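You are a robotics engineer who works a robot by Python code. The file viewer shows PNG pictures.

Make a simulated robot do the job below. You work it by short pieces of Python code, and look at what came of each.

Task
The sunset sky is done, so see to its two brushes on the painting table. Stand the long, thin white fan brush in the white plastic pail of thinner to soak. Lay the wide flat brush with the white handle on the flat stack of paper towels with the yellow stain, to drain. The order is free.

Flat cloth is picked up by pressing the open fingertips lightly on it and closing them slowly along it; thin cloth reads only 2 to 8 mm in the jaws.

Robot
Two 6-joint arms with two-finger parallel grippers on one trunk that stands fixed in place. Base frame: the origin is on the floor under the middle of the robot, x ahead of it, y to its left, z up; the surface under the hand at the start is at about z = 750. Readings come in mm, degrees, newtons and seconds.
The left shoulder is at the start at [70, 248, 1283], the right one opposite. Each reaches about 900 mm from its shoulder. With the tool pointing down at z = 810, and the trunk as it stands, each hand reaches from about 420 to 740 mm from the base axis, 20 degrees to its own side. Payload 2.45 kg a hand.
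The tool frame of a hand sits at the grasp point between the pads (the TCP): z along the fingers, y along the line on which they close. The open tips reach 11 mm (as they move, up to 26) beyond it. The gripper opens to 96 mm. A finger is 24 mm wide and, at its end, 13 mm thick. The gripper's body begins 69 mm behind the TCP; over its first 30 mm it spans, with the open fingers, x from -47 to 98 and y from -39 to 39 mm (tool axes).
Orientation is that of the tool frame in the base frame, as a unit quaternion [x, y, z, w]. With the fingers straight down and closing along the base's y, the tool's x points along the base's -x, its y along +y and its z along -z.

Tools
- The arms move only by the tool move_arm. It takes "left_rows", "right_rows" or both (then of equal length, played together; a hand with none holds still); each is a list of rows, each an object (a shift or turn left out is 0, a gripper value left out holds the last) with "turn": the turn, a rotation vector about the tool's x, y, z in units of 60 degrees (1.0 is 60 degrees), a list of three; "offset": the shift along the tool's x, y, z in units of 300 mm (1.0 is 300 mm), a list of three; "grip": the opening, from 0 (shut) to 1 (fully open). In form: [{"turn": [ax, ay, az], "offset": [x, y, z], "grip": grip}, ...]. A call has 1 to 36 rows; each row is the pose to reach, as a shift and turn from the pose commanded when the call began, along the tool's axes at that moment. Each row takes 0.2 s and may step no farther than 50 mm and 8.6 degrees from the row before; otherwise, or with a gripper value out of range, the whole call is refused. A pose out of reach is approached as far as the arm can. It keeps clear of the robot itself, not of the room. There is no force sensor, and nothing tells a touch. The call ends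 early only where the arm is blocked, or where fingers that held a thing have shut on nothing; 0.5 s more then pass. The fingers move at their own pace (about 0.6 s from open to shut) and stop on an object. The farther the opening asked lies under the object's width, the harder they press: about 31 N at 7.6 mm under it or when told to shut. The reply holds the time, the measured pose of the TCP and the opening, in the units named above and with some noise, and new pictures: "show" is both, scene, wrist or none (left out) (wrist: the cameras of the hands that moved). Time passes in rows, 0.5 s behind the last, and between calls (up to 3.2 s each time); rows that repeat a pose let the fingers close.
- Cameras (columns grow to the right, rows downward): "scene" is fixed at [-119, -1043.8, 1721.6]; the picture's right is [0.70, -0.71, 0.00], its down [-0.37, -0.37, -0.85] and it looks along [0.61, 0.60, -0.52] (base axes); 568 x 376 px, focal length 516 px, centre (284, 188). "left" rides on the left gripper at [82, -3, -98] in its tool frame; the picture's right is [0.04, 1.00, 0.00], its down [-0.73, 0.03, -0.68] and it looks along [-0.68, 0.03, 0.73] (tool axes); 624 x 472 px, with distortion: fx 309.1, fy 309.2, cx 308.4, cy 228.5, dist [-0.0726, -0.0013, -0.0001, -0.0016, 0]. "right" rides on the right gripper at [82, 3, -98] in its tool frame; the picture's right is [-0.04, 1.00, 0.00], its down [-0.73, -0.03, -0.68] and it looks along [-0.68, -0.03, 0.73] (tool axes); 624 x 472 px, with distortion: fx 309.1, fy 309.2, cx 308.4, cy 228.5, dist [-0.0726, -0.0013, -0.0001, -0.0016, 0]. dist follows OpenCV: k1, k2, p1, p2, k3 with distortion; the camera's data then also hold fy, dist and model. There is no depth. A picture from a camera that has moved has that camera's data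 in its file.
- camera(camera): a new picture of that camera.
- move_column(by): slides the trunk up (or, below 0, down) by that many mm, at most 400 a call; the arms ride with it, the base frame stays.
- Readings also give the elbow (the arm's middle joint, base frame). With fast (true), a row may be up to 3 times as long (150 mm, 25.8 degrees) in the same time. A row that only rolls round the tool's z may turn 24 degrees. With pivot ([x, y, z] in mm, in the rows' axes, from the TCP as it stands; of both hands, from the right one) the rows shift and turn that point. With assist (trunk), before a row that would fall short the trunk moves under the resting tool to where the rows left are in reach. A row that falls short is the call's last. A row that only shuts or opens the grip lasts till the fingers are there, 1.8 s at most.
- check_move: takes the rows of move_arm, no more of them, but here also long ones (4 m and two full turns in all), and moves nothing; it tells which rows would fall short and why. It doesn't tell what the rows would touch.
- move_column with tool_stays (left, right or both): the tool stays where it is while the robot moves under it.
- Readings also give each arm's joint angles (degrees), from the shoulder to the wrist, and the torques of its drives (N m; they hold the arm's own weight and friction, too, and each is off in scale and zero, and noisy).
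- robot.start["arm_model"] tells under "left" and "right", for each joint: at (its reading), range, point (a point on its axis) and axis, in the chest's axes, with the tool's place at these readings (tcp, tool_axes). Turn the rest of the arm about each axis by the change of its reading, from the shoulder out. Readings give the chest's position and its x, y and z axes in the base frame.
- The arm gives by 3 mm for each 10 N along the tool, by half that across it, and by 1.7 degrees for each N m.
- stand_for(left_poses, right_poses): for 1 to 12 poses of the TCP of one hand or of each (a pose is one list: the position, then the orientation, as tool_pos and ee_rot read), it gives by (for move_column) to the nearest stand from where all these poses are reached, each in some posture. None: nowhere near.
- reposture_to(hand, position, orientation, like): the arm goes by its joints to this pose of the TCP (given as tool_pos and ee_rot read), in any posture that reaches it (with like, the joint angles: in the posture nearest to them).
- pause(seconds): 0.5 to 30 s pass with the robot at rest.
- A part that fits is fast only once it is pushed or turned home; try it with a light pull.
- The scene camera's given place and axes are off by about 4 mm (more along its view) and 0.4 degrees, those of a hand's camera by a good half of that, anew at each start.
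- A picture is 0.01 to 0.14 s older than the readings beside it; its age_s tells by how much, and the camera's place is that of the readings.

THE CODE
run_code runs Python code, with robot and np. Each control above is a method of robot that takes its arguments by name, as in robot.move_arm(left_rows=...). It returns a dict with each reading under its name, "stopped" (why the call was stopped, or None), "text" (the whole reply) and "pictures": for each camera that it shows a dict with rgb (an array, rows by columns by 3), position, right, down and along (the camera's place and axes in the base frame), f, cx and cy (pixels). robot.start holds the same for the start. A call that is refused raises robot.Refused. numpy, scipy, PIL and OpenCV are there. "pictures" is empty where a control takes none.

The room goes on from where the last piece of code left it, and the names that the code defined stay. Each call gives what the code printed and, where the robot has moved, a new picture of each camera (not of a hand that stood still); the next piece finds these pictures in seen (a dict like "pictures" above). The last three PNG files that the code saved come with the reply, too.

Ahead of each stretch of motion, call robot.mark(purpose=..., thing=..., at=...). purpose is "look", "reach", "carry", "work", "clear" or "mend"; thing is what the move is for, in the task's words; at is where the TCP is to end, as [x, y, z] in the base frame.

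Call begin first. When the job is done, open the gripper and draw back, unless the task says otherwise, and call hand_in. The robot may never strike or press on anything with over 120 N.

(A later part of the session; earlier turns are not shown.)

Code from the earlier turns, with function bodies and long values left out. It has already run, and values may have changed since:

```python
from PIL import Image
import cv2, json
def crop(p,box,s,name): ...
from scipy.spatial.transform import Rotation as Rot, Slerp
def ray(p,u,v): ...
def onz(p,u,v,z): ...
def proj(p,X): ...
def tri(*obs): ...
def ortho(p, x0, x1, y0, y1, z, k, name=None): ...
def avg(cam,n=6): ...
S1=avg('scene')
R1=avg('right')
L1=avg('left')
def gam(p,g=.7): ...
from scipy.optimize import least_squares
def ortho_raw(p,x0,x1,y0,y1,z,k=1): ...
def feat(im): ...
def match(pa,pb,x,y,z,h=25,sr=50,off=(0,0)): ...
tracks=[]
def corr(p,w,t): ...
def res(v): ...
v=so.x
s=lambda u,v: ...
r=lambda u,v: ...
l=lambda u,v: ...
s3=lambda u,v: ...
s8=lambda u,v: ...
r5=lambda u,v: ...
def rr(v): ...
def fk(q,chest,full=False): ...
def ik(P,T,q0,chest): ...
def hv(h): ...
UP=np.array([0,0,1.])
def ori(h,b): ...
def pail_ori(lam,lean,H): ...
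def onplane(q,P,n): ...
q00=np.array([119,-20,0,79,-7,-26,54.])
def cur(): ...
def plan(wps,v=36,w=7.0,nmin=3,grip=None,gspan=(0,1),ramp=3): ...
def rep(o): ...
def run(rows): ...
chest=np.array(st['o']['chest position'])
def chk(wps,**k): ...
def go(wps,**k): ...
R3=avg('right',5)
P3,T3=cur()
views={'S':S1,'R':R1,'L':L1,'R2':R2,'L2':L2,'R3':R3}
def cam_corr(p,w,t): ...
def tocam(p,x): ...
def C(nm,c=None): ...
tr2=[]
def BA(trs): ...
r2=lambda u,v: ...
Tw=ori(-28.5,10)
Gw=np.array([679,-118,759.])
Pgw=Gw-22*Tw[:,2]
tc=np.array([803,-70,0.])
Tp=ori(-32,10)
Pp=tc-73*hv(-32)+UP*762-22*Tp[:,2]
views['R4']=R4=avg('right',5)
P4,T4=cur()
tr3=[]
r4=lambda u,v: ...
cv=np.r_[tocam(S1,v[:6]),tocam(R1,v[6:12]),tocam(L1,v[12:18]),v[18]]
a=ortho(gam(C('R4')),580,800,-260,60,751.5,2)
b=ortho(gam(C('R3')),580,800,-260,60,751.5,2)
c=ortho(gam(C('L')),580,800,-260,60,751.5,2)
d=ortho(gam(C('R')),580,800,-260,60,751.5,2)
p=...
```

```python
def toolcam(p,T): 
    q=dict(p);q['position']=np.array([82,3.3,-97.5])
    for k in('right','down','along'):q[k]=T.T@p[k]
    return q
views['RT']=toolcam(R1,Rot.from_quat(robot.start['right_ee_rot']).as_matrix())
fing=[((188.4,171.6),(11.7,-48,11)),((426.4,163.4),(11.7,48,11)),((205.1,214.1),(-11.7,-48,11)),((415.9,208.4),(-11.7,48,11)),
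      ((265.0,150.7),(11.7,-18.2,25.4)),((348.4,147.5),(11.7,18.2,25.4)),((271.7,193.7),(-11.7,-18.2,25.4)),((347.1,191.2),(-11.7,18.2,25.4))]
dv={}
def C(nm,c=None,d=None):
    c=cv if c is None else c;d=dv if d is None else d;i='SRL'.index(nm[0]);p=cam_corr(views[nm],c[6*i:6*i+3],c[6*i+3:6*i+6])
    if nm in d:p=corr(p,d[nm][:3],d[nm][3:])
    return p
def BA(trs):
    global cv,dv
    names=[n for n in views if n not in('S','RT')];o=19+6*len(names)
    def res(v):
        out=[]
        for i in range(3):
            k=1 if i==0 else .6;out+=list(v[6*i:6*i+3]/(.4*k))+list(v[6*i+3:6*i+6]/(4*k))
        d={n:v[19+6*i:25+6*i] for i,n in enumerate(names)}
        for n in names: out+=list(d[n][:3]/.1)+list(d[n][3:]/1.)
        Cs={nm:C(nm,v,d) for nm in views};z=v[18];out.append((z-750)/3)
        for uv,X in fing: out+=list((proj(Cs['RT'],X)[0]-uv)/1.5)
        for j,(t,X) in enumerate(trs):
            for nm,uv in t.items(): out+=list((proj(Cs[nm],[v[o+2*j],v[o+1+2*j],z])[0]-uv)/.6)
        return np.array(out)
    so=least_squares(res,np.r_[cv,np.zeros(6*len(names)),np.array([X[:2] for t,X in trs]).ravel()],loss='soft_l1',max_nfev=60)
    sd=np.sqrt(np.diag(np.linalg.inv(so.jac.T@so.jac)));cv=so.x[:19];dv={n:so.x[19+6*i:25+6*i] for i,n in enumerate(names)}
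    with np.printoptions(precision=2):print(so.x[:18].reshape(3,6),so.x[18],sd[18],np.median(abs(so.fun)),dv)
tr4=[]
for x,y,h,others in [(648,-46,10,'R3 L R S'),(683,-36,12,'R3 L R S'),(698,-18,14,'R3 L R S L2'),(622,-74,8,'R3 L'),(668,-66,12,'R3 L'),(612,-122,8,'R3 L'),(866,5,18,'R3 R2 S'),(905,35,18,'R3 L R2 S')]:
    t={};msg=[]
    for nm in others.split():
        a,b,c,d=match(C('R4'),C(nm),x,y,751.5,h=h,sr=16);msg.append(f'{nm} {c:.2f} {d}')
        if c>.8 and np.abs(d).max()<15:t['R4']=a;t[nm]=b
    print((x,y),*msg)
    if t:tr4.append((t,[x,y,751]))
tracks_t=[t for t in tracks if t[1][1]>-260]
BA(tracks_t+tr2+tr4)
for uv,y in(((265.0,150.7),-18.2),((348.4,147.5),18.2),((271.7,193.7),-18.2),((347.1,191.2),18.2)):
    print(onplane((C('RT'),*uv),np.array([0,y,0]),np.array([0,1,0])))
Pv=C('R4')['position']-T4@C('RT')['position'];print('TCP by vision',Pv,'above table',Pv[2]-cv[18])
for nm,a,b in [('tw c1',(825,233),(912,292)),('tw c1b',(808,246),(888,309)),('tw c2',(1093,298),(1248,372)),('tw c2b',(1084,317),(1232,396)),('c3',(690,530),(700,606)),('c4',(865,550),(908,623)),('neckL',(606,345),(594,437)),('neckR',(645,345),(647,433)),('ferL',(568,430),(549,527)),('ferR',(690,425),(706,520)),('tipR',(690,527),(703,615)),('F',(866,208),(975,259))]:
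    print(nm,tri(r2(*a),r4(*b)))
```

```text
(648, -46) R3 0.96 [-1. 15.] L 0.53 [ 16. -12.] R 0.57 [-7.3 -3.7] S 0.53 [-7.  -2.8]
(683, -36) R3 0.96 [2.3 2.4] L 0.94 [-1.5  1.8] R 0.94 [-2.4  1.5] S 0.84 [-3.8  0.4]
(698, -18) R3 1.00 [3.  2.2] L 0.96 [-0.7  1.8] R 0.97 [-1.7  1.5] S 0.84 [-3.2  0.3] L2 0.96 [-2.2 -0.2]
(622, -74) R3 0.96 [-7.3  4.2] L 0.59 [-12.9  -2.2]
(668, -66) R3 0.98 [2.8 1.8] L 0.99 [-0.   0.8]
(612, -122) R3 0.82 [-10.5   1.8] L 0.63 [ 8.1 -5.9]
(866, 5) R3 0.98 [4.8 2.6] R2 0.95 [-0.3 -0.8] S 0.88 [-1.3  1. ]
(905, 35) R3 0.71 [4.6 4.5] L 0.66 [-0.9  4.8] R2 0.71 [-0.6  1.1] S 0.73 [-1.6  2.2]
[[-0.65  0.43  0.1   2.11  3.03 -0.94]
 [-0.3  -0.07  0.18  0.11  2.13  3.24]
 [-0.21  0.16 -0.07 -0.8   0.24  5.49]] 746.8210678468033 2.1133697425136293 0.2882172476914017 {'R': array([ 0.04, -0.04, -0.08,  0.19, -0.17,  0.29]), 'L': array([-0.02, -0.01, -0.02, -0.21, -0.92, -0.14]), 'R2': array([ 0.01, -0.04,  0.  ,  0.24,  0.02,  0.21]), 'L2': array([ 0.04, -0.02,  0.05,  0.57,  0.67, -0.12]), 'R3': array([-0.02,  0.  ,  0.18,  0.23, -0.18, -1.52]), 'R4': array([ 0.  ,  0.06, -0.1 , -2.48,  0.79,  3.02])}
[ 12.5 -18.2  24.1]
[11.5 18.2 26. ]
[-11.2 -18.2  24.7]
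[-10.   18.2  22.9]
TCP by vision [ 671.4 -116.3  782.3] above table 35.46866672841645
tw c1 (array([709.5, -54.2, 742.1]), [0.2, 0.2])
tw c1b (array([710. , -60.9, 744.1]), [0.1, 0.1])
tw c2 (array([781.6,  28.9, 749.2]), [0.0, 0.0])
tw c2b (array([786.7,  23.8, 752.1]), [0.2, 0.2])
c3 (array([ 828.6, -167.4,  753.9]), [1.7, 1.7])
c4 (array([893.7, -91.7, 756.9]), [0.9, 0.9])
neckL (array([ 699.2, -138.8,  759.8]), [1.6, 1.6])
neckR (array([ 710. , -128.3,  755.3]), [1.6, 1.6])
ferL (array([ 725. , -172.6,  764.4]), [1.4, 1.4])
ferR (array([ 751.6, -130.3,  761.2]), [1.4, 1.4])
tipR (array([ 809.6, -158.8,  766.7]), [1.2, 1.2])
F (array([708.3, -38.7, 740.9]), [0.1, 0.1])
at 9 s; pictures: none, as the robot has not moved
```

```python
def feat(im): return cv2.GaussianBlur(np.log(im.astype(np.float32)+8),(0,0),1.2)
def mk(ref,spec,z=751,sr=6,th=.8):
    out=[]
    for x,y,h,others in spec:
        t={};msg=[]
        for nm in others.split():
            a,b,c,d=match(C(ref),C(nm),x,y,z,h=h,sr=sr);msg.append(f'{nm} {c:.2f} {d}')
            if c>th and np.abs(d).max()<sr-.1:t[ref]=a;t[nm]=b
        print((x,y),*msg)
        if t:out.append((t,[x,y,z]))
    return out
cv=np.r_[tocam(S1,v[:6]),tocam(R1,v[6:12]),tocam(L1,v[12:18]),v[18]];dv={'R3':np.array([0,0,0,-2.5,-1.5,0])}
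tr4=mk('R4',[(664,-50,8,'R3 L'),(683,-36,12,'R3 L R S'),(698,-18,14,'R3 L R S L2'),(637,-68,7,'R3 L R S'),(668,-66,12,'R3 L'),(620,-115,7,'R3 L R'),(866,5,18,'R3 R2 S')],th=.75)
tr5=mk('R3',[(635,-28,12,'R L S'),(715,0,14,'R L S R2 L2'),(745,32,12,'R L S R2'),(690,12,12,'R L S'),(790,45,14,'R L S R2'),(905,35,16,'L R2 S'),(608,-113,8,'R L'),(628,-52,6,'R L')],th=.75)
BA(tracks_t+tr4+tr5)
Pv=C('R4')['position']-T4@C('RT')['position'];print('TCP by vision',Pv,'above table',Pv[2]-cv[18])
for nm,a,b in [('tw c1',(825,233),(912,292)),('tw c1b',(808,246),(888,309)),('tw c2',(1093,298),(1248,372)),('tw c2b',(1084,317),(1232,396)),('c3',(690,530),(700,606)),('c4',(865,550),(908,623)),('neckL',(606,345),(594,437)),('neckR',(645,345),(647,433)),('ferL',(568,430),(549,527)),('ferR',(690,425),(706,520)),('tipR',(690,527),(703,615)),('F',(866,208),(975,259))]:
    print(nm,tri(r2(*a),r4(*b)))
```

```text
(664, -50) R3 0.97 [-0.   0.2] L 0.92 [-0.8  0.9]
(683, -36) R3 0.86 [-0.5  0.8] L 0.87 [-2.4  1.5] R 0.87 [-2.9  1.3] S 0.81 [-4.6  0.1]
(698, -18) R3 0.97 [0.4 0.6] L 0.92 [-1.   1.3] R 0.93 [-1.9  1.7] S 0.73 [-2.9  0.7] L2 0.83 [-1.8 -0.8]
(637, -68) R3 0.99 [-0.2 -0.1] L 0.96 [-1.2  0. ] R 0.91 [-2.   2.8] S 0.67 [-1  6]
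(668, -66) R3 0.99 [-0.2  0.2] L 0.99 [-0.2  0.6]
(620, -115) R3 0.97 [-0.4 -0.7] L 0.96 [-1.7  0.1] R 0.93 [-3.  -0.3]
(866, 5) R3 0.97 [1.7 0.9] R2 0.95 [-0.7 -0.6] S 0.92 [-2.   1.2]
(635, -28) R 0.06 [ 4 -6] L 0.06 [ 5 -6] S -0.01 [ 2 -6]
(715, 0) R 0.97 [-2.2  1.2] L 0.93 [-1.6  0.4] S 0.86 [-3.5 -0.4] R2 0.96 [-1.6 -0.8] L2 0.96 [-2.7 -1.7]
(745, 32) R 0.95 [-2.3  1.1] L 0.91 [-2.2  0.4] S 0.83 [-3.6 -0.2] R2 0.94 [-1.7 -0.8]
(690, 12) R 0.96 [-2.1  1.3] L 0.93 [-1.3  0.8] S 0.86 [-3.2  0.8]
(790, 45) R 0.98 [-3.   0.7] L 0.96 [-2.6  0.5] S 0.88 [-3.1  0.3] R2 0.97 [-1.9 -0.8]
(905, 35) L 0.93 [-3.1  0.6] R2 0.96 [-2.6 -1.5] S 0.91 [-4.1 -0.7]
(608, -113) R 0.95 [-2.4  0.4] L 0.96 [-0.4  1. ]
(628, -52) R 0.77 [6 5] L 0.61 [6 3]
[[-0.65  0.39  0.12  2.48  2.85 -0.77]
 [-0.37 -0.01  0.16 -0.03  1.94  3.36]
 [-0.17  0.05 -0.04 -0.72  0.46  3.73]] 748.4682439209607 1.3548078724576667 0.20749931184961196 {'R': array([ 0.01, -0.02, -0.05,  0.16, -0.15,  0.13]), 'L': array([-0.03, -0.01, -0.03, -0.09, -0.79, -0.09]), 'R2': array([ 0.02, -0.03, -0.  ,  0.15,  0.07,  0.26]), 'L2': array([ 0.03, -0.02,  0.04,  0.42,  0.6 , -0.12]), 'R3': array([-0.01,  0.02, -0.01, -1.28, -0.3 , -0.38]), 'R4': array([0.  , 0.01, 0.04, 0.17, 0.87, 0.49])}
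TCP by vision [ 674.1 -116.3  779.8] above table 31.28936814537792
tw c1 (array([706.5, -54.7, 745.6]), [0.1, 0.1])
tw c1b (array([706.9, -61.2, 747.5]), [0.2, 0.2])
tw c2 (array([784.4,  29.8, 746.6]), [0.2, 0.2])
tw c2b (array([789.6,  24.8, 749.4]), [0.3, 0.3])
c3 (array([ 834.1, -169.4,  750.2]), [0.0, 0.0])
c4 (array([899.5, -92.1, 753.7]), [0.3, 0.3])
neckL (array([ 700.5, -139.3,  758. ]), [0.0, 0.0])
neckR (array([ 710.6, -128.4,  754.3]), [0.1, 0.1])
ferL (array([ 728.4, -174.8,  760.7]), [0.5, 0.5])
ferR (array([ 753.5, -130.9,  759.1]), [0.0, 0.0])
tipR (array([ 814.5, -160.6,  763.3]), [0.4, 0.4])
F (array([705.7, -39.6, 743.8]), [0.2, 0.2])
at 9 s; pictures: none, as the robot has not moved
```

```python
d=T4.T@np.array([0,0,-3.])+np.array([0,-1.5,0])
run([{'offset':(d/300).tolist(),'grip':.32},{'offset':(d/300).tolist(),'grip':0.0}])
views['R5']=R5=avg('right',4)
crop(gam(R5),(150,60,470,340),4,'a.png')
```

```text
stopped None t 9.3 pos [674.5, -118.1, 778.8] rot [0.246, 0.965, -0.023, 0.083] w 17.1
 q [118.0, -17.2, 0.0, 73.0, 1.5, -36.7, 43.3] tau [19.6, 3.31, -0.46, -3.66, 0.01, 0.13, 0.11] chest [4.0, 1.9, 1043.5]
at 9 s; pictures: scene, right, a.png
```

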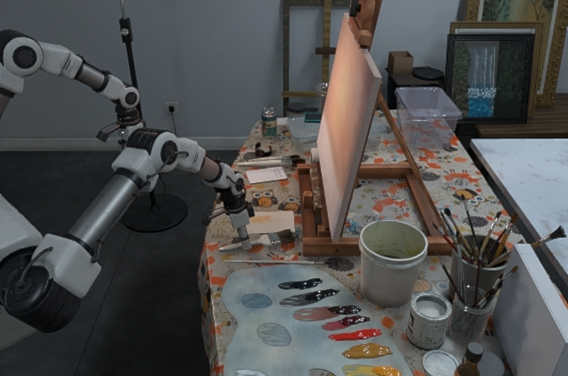

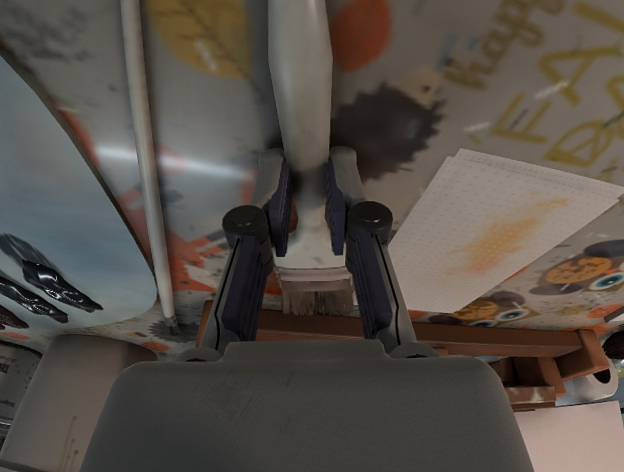

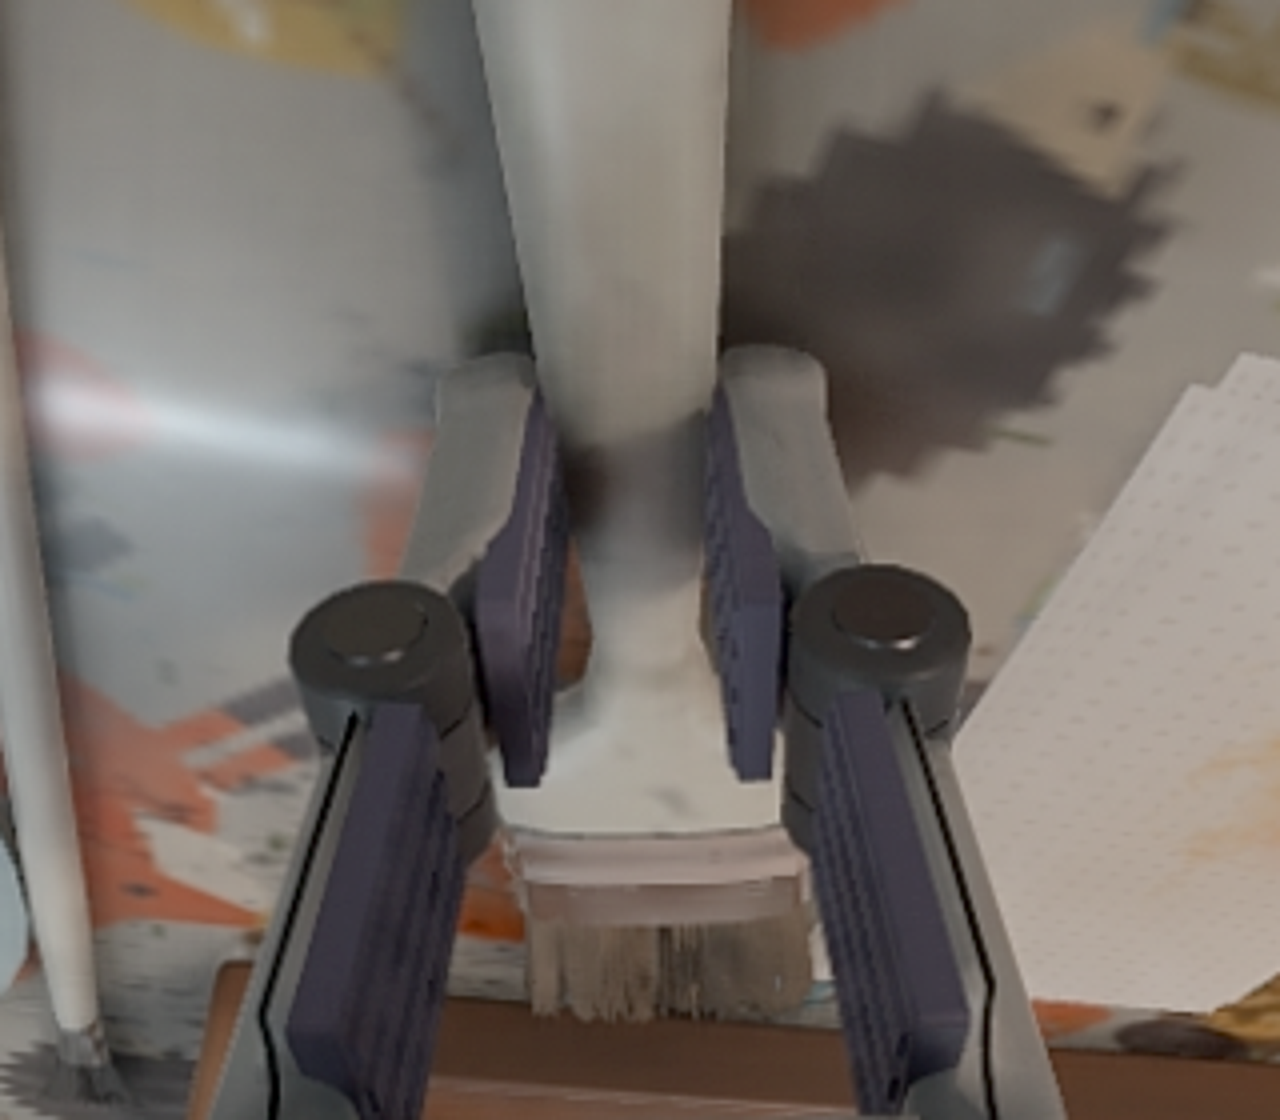

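```python
Pp=np.array([737.5,-29.5,781.])
robot.mark(purpose='carry',thing='wide flat brush with the white handle',at=Pp.round().tolist())
go([([677,-112,815],Tw)],v=20)
R6=avg('right',3)
crop(gam(R6),(150,60,470,340),4,'a.png')
crop(gam(avg('scene')),(205,180,325,270),8,'b.png')
```

```text
4 rows: every row is in reach
stopped None t 10.4 pos [677.5, -113.4, 814.1] rot [0.247, 0.965, -0.023, 0.083] w 17.1
 q [121.5, -17.8, 0.0, 72.3, 3.2, -40.8, 42.3] tau [20.1, 3.62, -0.53, -4.8, 0.01, 0.17, 0.1] chest [4.1, 1.9, 1043.4]
at 10 s; pictures: scene, right, a.png, b.png
```

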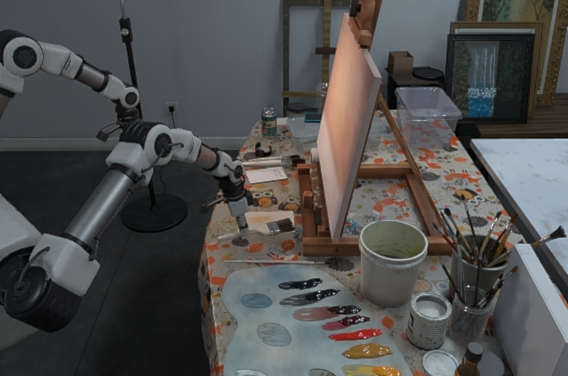

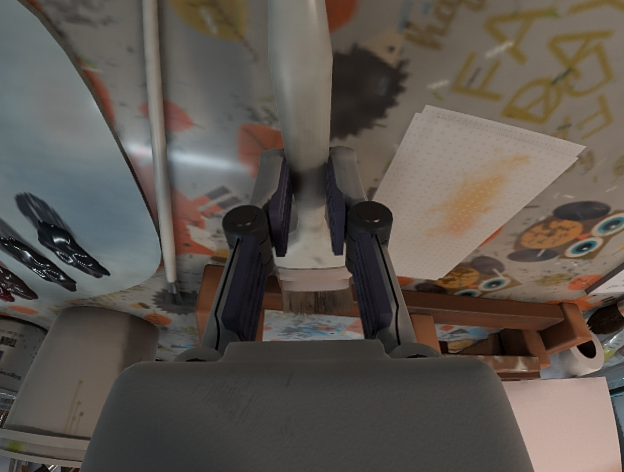

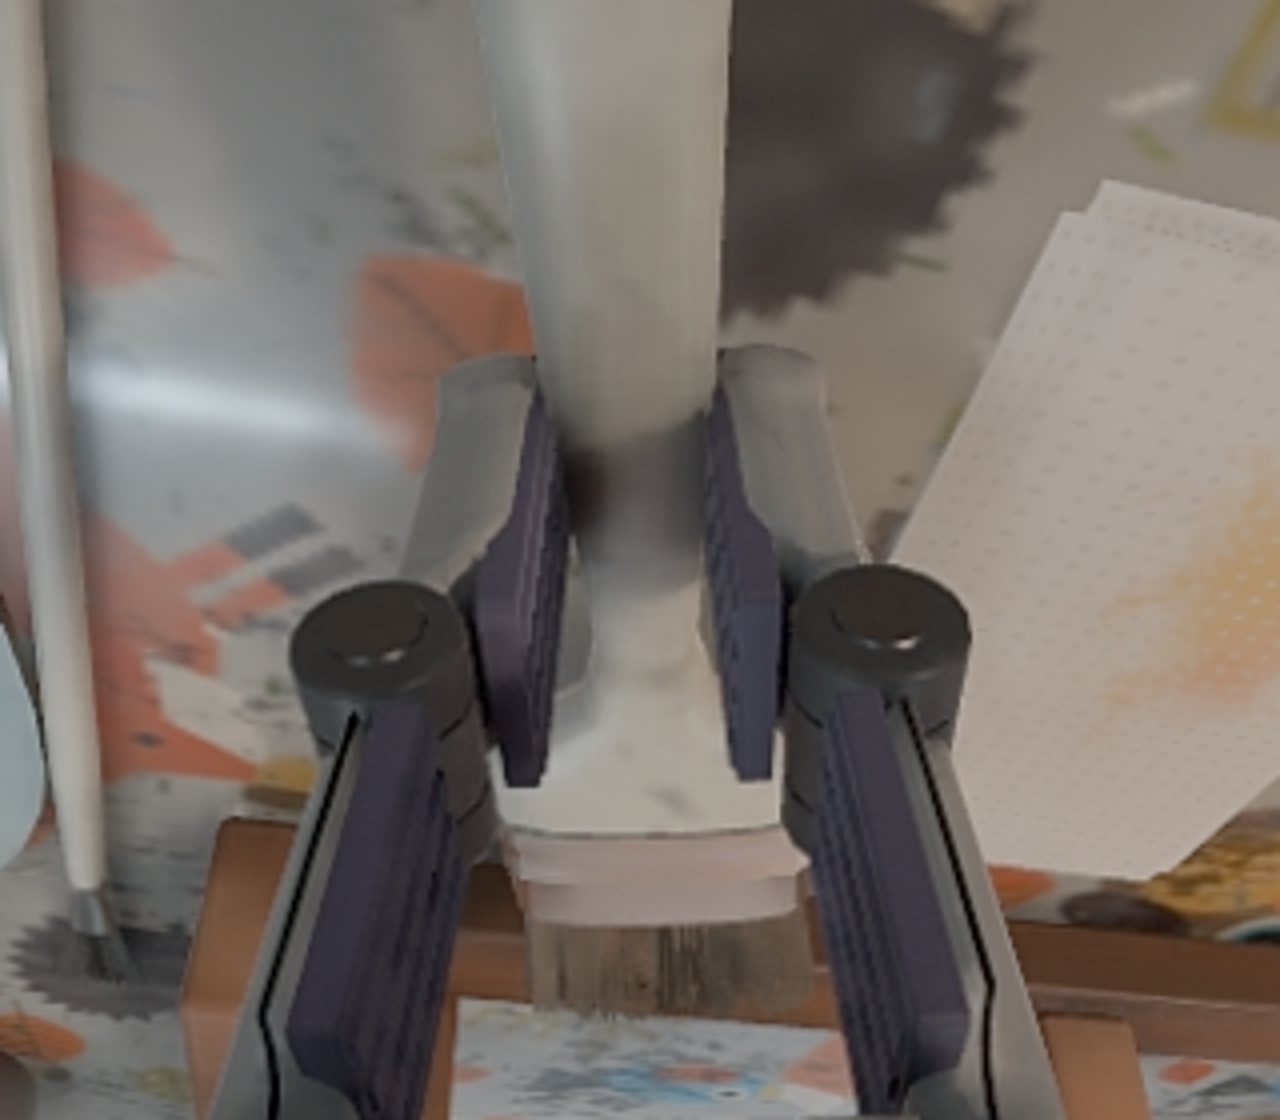

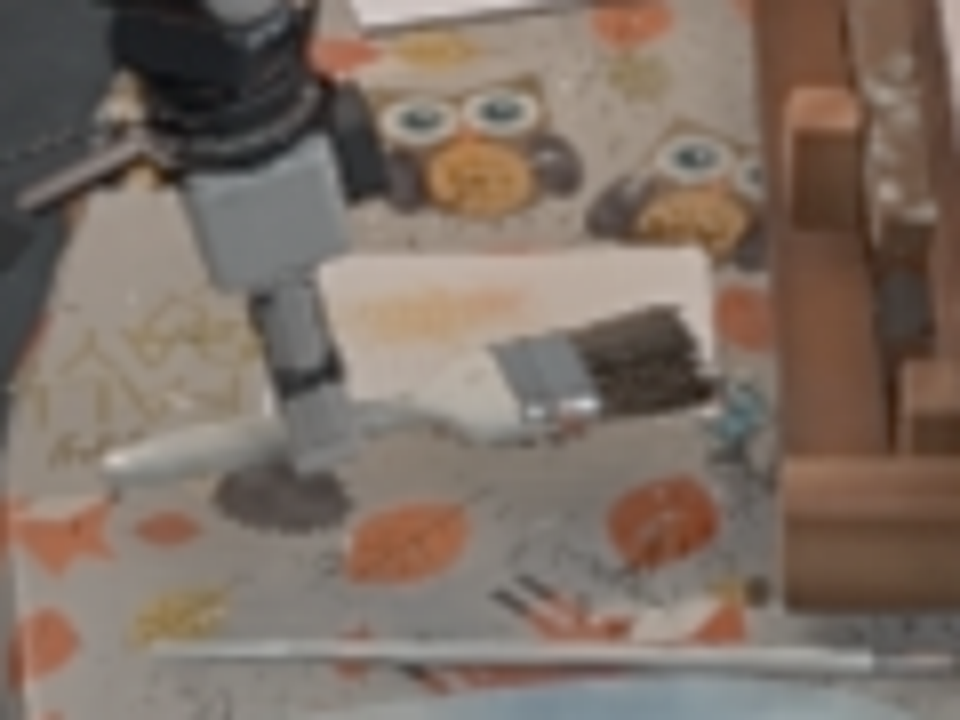

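```python
Pp=np.array([740,-32.5,782.]);Tp=ori(-32,10)
go([([725,-50,812],ori(-31.3,10)),(Pp+np.array([-1,-1,17]),Tp),(Pp,Tp)],v=20,ramp=4)
views['R7']=R7=avg('right',4)
crop(gam(R7),(0,0,624,400),2,'a.png')
crop(gam(avg('scene')),(205,180,325,270),8,'b.png')
def shift(pa,pb,box):
    x0,y0,x1,y1=box
    a=cv2.cvtColor(pa['rgb'][y0:y1,x0:x1],cv2.COLOR_RGB2GRAY);b=cv2.cvtColor(pb['rgb'][y0-8:y1+8,x0-8:x1+8],cv2.COLOR_RGB2GRAY)
    a=cv2.resize(a,None,fx=5,fy=5,interpolation=cv2.INTER_CUBIC);b=cv2.resize(b,None,fx=5,fy=5,interpolation=cv2.INTER_CUBIC)
    c=cv2.matchTemplate(b,a,cv2.TM_CCOEFF_NORMED);i,j=np.unravel_index(c.argmax(),c.shape);return j/5-8,i/5-8,c.max()
print(shift(R6,R7,(285,258,340,300)))
```

```text
10 rows: every row is in reach
stopped None t 13.7 pos [738.5, -30.8, 783.5] rot [0.269, 0.959, -0.023, 0.086] w 17.1
 q [101.1, -21.0, 0.0, 32.8, -4.6, -61.0, 54.2] tau [22.32, 1.41, -0.45, -5.84, -0.2, 0.15, 0.13] chest [4.3, 2.1, 1043.4]
(np.float64(0.1999999999999993), np.float64(-0.20000000000000018), np.float32(0.9243153))
at 14 s; pictures: scene, right, a.png, b.png
```

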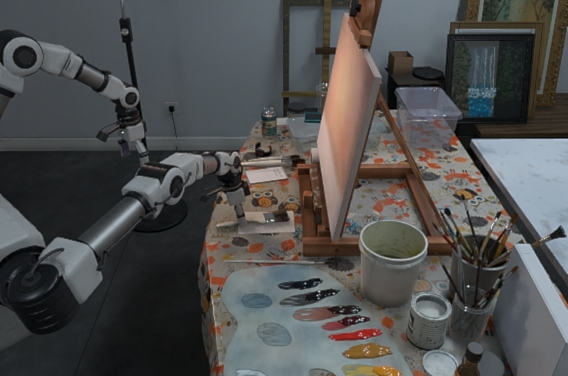

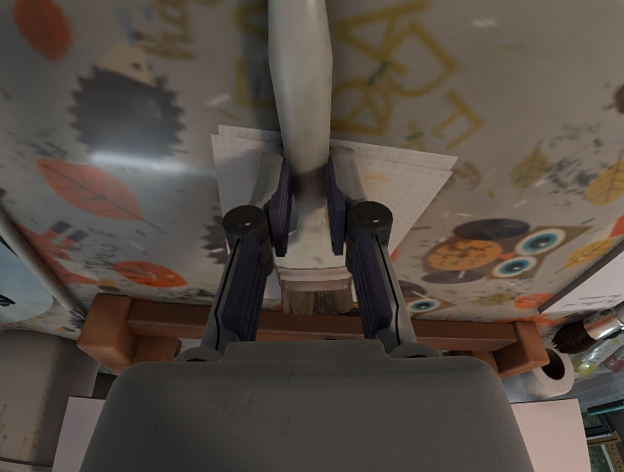

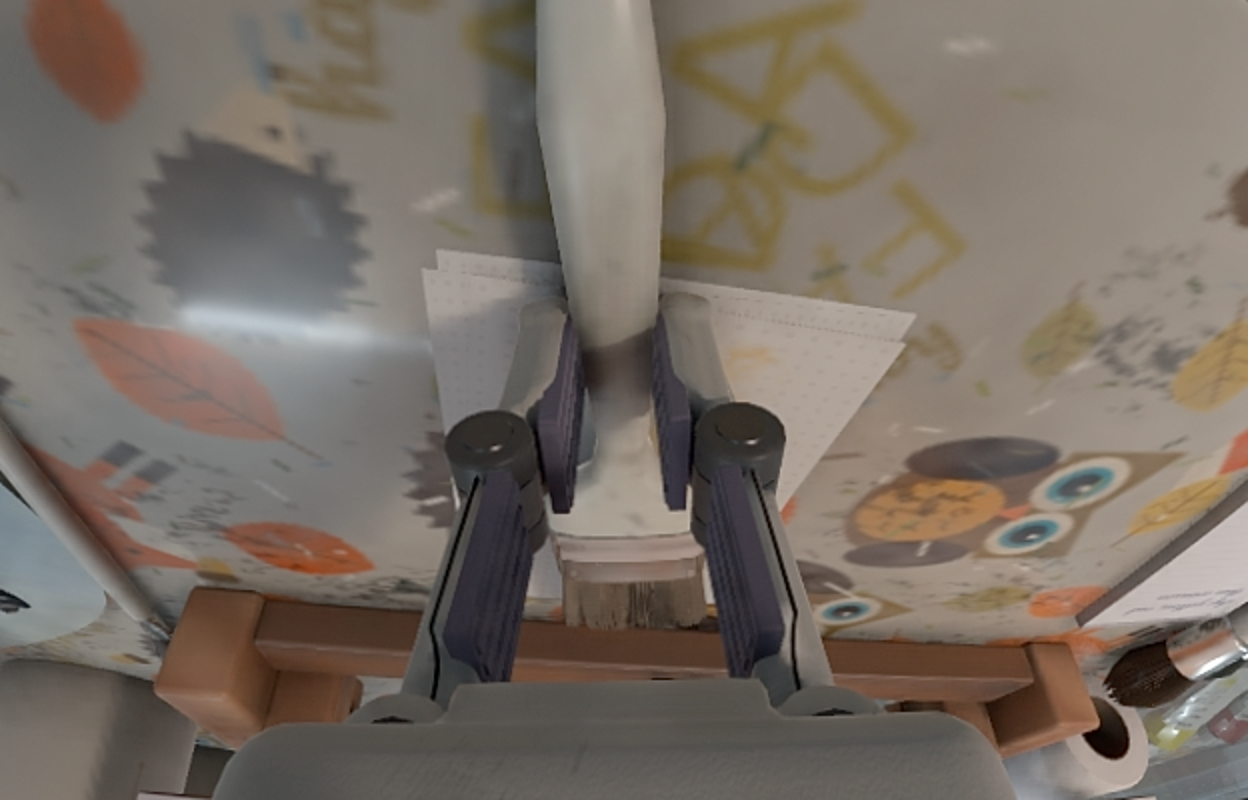

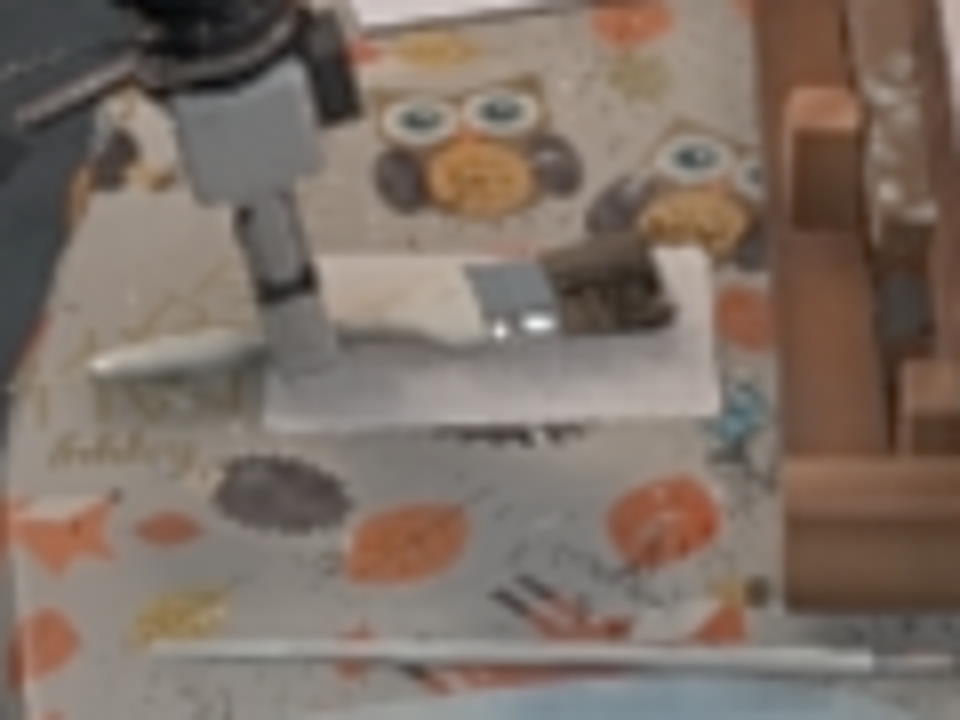

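```python
Pp=np.array([741.5,-36.5,780.]);Tp=ori(-35,10)
robot.mark(purpose='carry',thing='wide flat brush with the white handle',at=Pp.round().tolist())
go([(Pp+np.array([-.3,.6,1.8]),ori(-34.8,10)),(Pp,Tp)],v=8,nmin=3)
R8=avg('right',2);print(shift(R6,R8,(285,258,340,300)))
robot.mark(purpose='clear',thing='wide flat brush with the white handle',at=[728,-40,830])
run([{'grip':.36}])
views['R9']=R9=avg('right',3)
crop(gam(R9),(0,0,624,400),2,'a.png')
crop(gam(avg('scene')),(205,180,325,270),8,'b.png')
# fan brush line from the earlier close pictures
zt=cv[18]
for nm,f,prs in(('R3',r2,[((408,14),(426,14)),((399,100),(420,100)),((392,200),(415,200)),((386,300),(408,300)),((381,400),(403,400))]),('R4',r4,[((236,0),(274,0)),((246,100),(284,100)),((260,200),(295,200)),((274,300),(306,300)),((288,400),(318,400)),((302,500),(330,500)),((327,625),(347,625))])):
    for a,b in prs:
        A=onz(*f(*a),zt+4);B=onz(*f(*b),zt+4);print(nm,(A+B)/2,np.linalg.norm(A-B).round(1))
ortho(gam(C('R3')),540,760,-330,-80,zt+3.5,4,'c.png');
```

```text
3 rows: every row is in reach
stopped None t 14.8 pos [742.2, -37.9, 779.7] rot [0.301, 0.95, -0.023, 0.084] w 17.1
 q [99.1, -20.3, 0.0, 29.5, -5.4, -63.0, 57.6] tau [21.63, 1.52, -0.51, -5.48, -0.07, 0.09, 0.09] chest [4.2, 2.1, 1043.5]
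(np.float64(0.0), np.float64(-0.20000000000000018), np.float32(0.8828697))
stopped None t 15.3 pos [743.2, -36.0, 778.7] rot [0.301, 0.95, -0.024, 0.083] w 34.8
 q [98.5, -20.3, 0.0, 28.3, -5.6, -63.8, 57.6] tau [21.62, 0.88, -0.49, -4.56, -0.09, 0.09, 0.15] chest [4.1, 2.2, 1043.5]
R3 [ 585.8 -125.9  752.5] 4.7
R3 [ 600.7 -142.7  752.5] 6.0
R3 [ 621.6 -165.5  752.5] 7.3
R3 [ 647.5 -194.6  752.5] 8.0
R3 [ 681.6 -232.6  752.5] 9.3
R4 [ 589.3 -129.3  752.5] 6.0
R4 [ 600.  -141.1  752.5] 6.6
R4 [ 613.2 -155.4  752.5] 6.9
R4 [ 630.1 -174.2  752.5] 7.3
R4 [ 652.9 -200.   752.5] 8.2
R4 [ 686.3 -238.4  752.5] 9.5
R4 [ 761.6 -322.7  752.5] 9.8
at 16 s; pictures: scene, right, a.png, b.png, c.png
```

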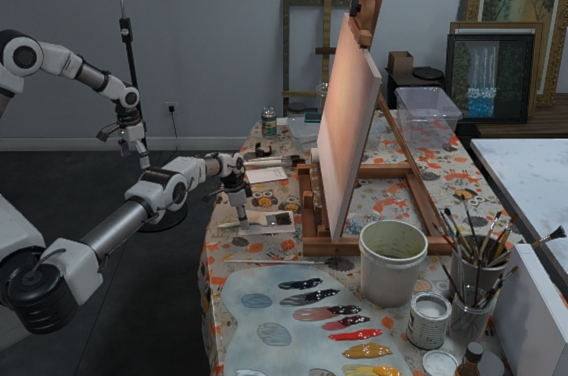

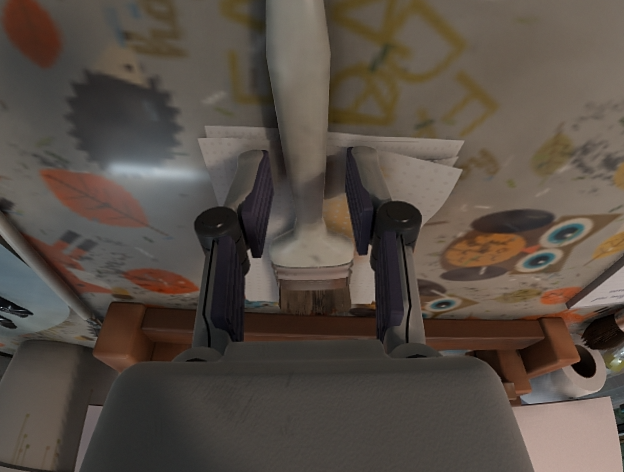

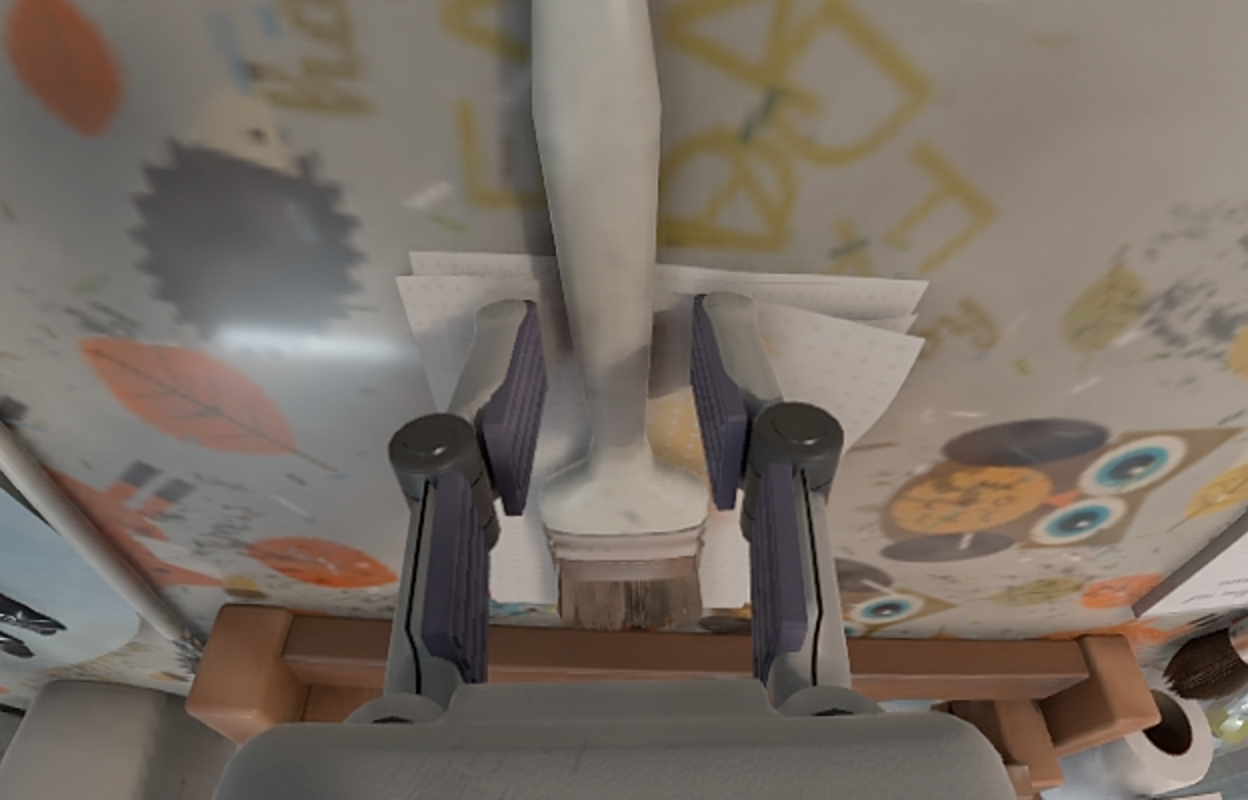

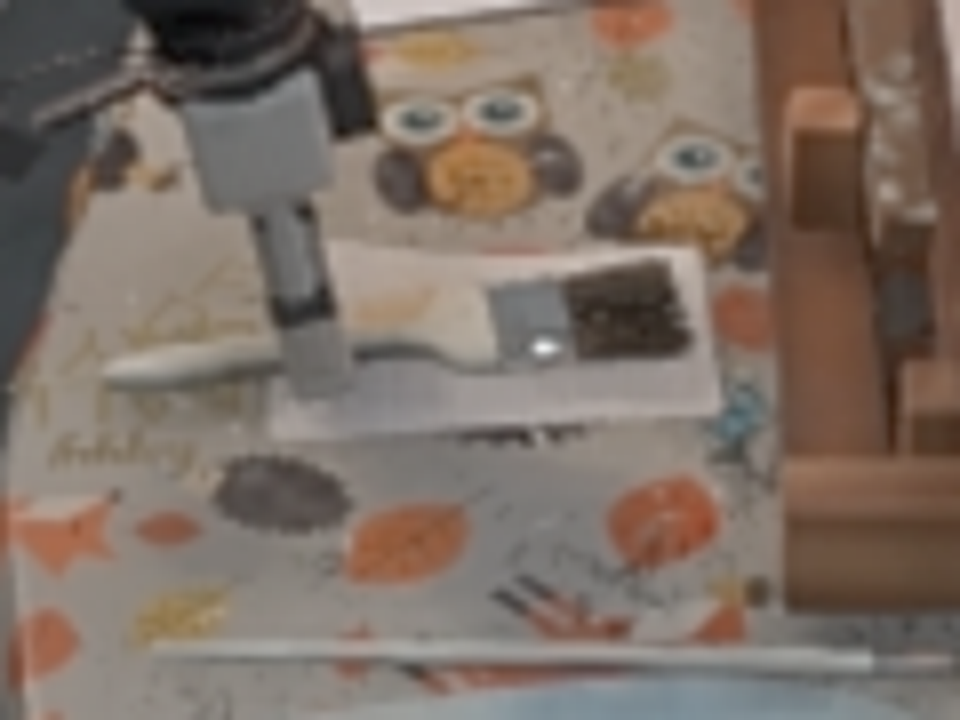

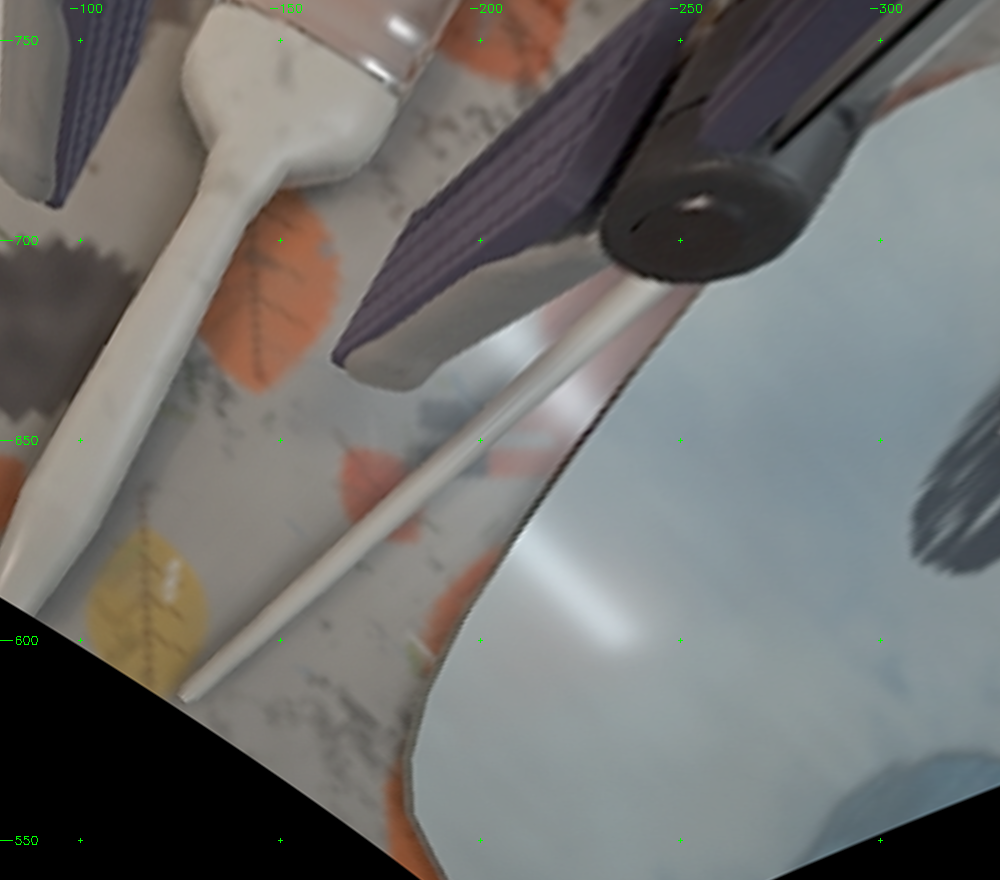

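```python
Tf=ori(-48.4,0);Gf=np.array([630,-174.5,776.])
P,T=cur()
robot.mark(purpose='reach',thing='long, thin white fan brush',at=Gf.round().tolist())
go([(P+np.array([-4,2,28]),T),([715,-60,835],ori(-38,8)),([650,-148,832],ori(-46,2)),([630,-174,803],Tf)],v=32,grip=.21,gspan=(.4,.8))
views['R10']=R10=avg('right',4);P10,T10=cur()
crop(gam(R10),(0,0,624,400),2,'a.png')
crop(gam(avg('scene')),(205,180,325,270),8,'b.png')
ortho(gam(C('R10')),540,760,-330,-80,zt+4,4,'c.png');
```

```text
10 rows: every row is in reach
stopped None t 19.1 pos [627.8, -176.6, 802.7] rot [0.412, 0.911, -0.001, 0.0] w 19.9
 q [124.0, -9.3, 0.0, 82.5, 7.6, -41.2, 50.6] tau [19.63, 1.5, -0.42, -3.9, 0.18, 0.05, 0.13] chest [4.2, 1.5, 1043.4]
at 19 s; pictures: scene, right, a.png, b.png, c.png
```

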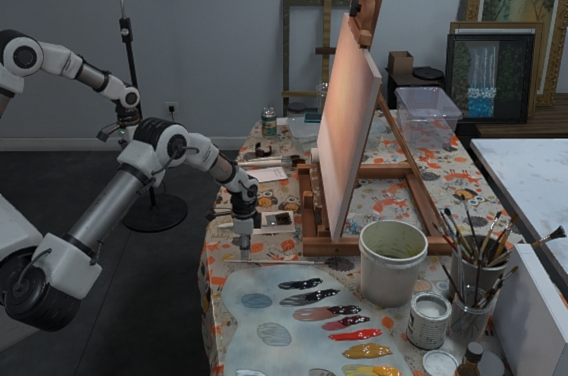

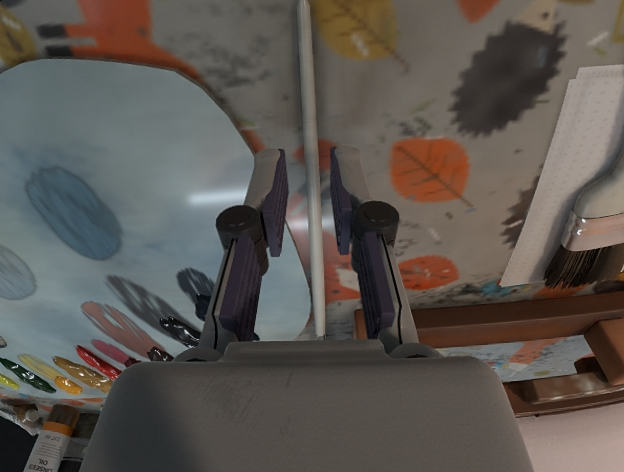

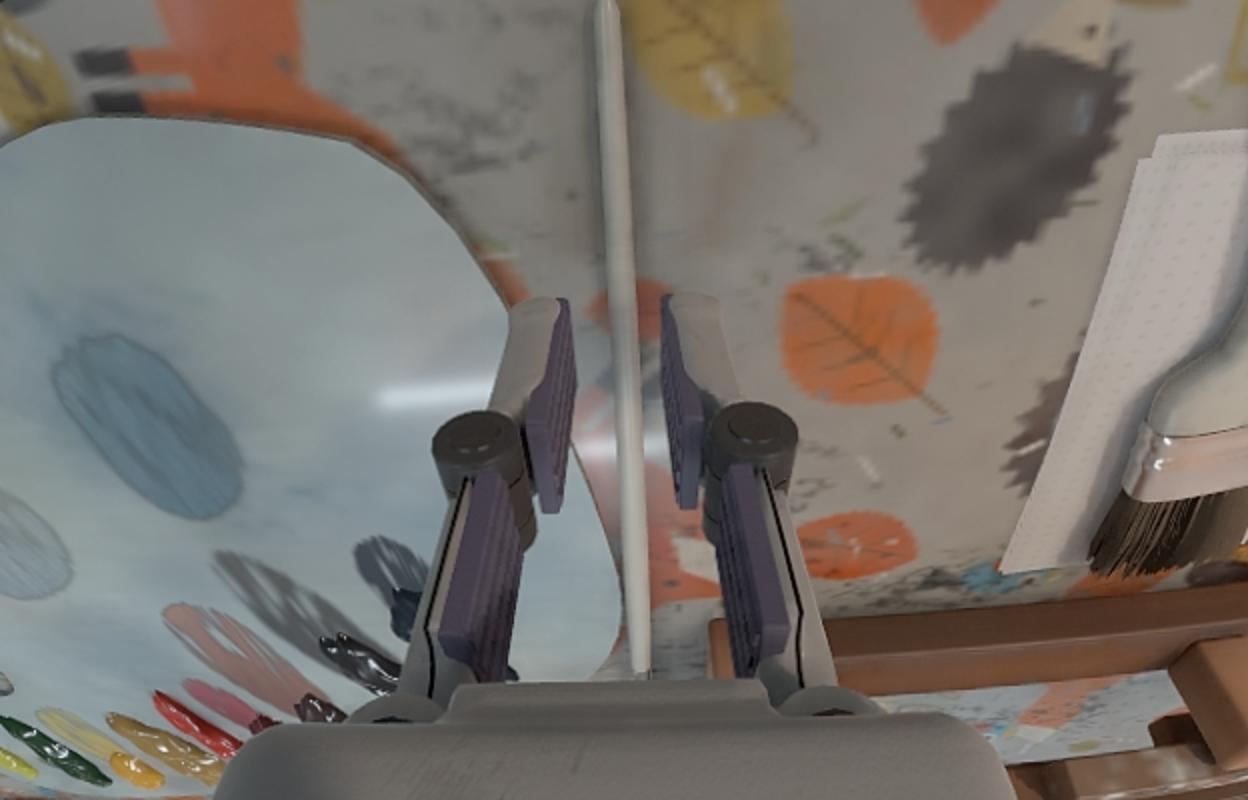

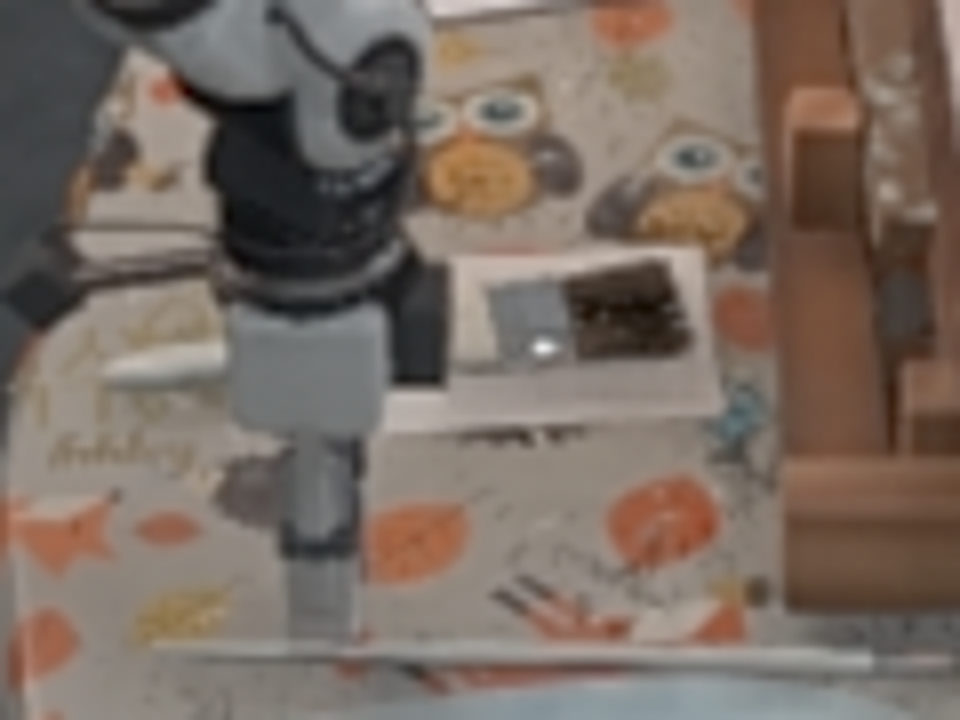

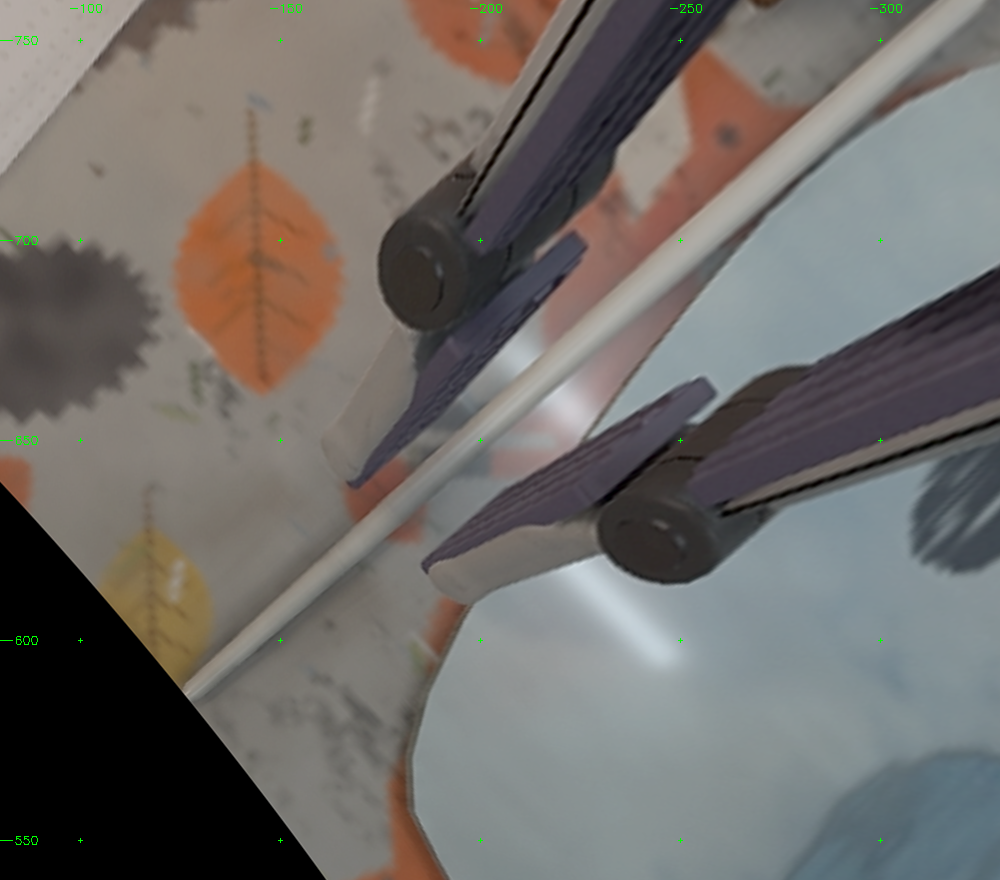

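```python
tr6=mk('R10',[(660,-68,9,'R3 R4 L'),(692,-72,10,'R3 R4 L'),(618,-117,7,'R3 R4'),(690,-145,24,'L'),(762,-205,12,'R3'),(510,-208,10,'R R2'),(530,-175,12,'R R2 L')],z=749,th=.85)
BA(tracks_t+tr4+tr5+tr6)
Pv=C('R10')['position']-T10@C('RT')['position'];h10=Pv[2]-cv[18];print('TCP by vision',Pv,'above table',h10)
for a in[(608,20),(615,170),(623,300),(631,460),(641,660)]:
    print(onz(C('RT'),a[0]/2-.25,a[1]/2-.25,h10-4))
print('palette edge',[onz(C('RT'),a[0]/2,a[1]/2,h10-2) for a in[(463,235),(490,275),(509,310)]])
print('finger outer',onz(C('RT'),512/2,310/2,23))
```

```text
(660, -68) R3 0.09 [2 6] R4 0.03 [2 6] L 0.11 [1 6]
(692, -72) R3 0.99 [-0.1  0.5] R4 0.99 [-0.9  0.7] L 0.99 [0. 1.]
(618, -117) R3 0.90 [-0.7  0.7] R4 0.83 [-0.9  0.6]
(690, -145) L 0.41 [-6 -6]
(762, -205) R3 0.22 [-6 -4]
(510, -208) R 0.93 [-1.3  0. ] R2 0.94 [-2.7 -1.1]
(530, -175) R 0.14 [ 0.  -0.6] R2 0.16 [-0.9 -0.9] L 0.48 [-3.3  0.5]
[[-0.65  0.41  0.11  2.52  3.05 -0.99]
 [-0.37 -0.06  0.13  0.08  1.94  3.4 ]
 [-0.17  0.05 -0.04 -0.61  0.52  3.89]] 747.9260652212411 1.0647074856253318 0.17095384972918737 {'R': array([ 0.02, -0.03, -0.04,  0.08, -0.25,  0.23]), 'L': array([-0.03, -0.01, -0.03, -0.08, -0.82, -0.05]), 'R2': array([ 0.01, -0.03,  0.  ,  0.58,  0.18,  0.3 ]), 'L2': array([ 0.04, -0.01,  0.04,  0.42,  0.65, -0.15]), 'R3': array([-0.01,  0.02, -0.01, -1.09, -0.43, -0.49]), 'R4': array([-0.  ,  0.01,  0.04,  0.32,  0.65,  0.34]), 'R5': array([ 0., -0.,  0., -0., -0.,  0.]), 'R7': array([-0.,  0.,  0.,  0., -0., -0.]), 'R9': array([-0.,  0., -0., -0., -0., -0.]), 'R10': array([ 0.01,  0.01, -0.02, -0.53,  0.2 ,  0.09])}
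TCP by vision [ 627.6 -174.7  802.7] above table 54.740992204334134
[60.8  0.9 50.7]
[30.9  1.  50.7]
[-2.6  1.6 50.7]
[-60.9   2.1  50.7]
[-192.2    3.5   50.7]
palette edge [array([ 16.1, -37.6,  52.7]), array([  5. , -32.7,  52.7]), array([ -5.5, -29.4,  52.7])]
finger outer [ 11.2 -22.2  23. ]
at 19 s; pictures: none, as the robot has not moved
```

```python
robot.mark(purpose='reach',thing='long, thin white fan brush',at=[629,-175,775])
rows=[{'offset':[0,1.5*min(1,2*a)/300,28*a/300],'turn':[0,0,-.5*a/60]} for a in(.2,.55,.85,.97,1)]
rows.append(dict(rows[-1],grip=0.0))
run(rows)
views['R11']=R11=avg('right',4);P11,T11=cur()
crop(gam(R11),(150,60,470,350),4,'a.png')
crop(gam(avg('scene')),(205,200,365,290),7,'b.png')
```

```text
stopped None t 21.3 pos [630.5, -173.2, 776.7] rot [0.409, 0.913, 0.0, 0.001] w 7.1
 q [120.6, -9.4, 0.0, 81.1, 7.4, -39.1, 50.6] tau [18.42, 1.55, -0.49, -2.88, 0.21, 0.12, 0.11] chest [3.7, 1.6, 1043.4]
at 21 s; pictures: scene, right, a.png, b.png
```

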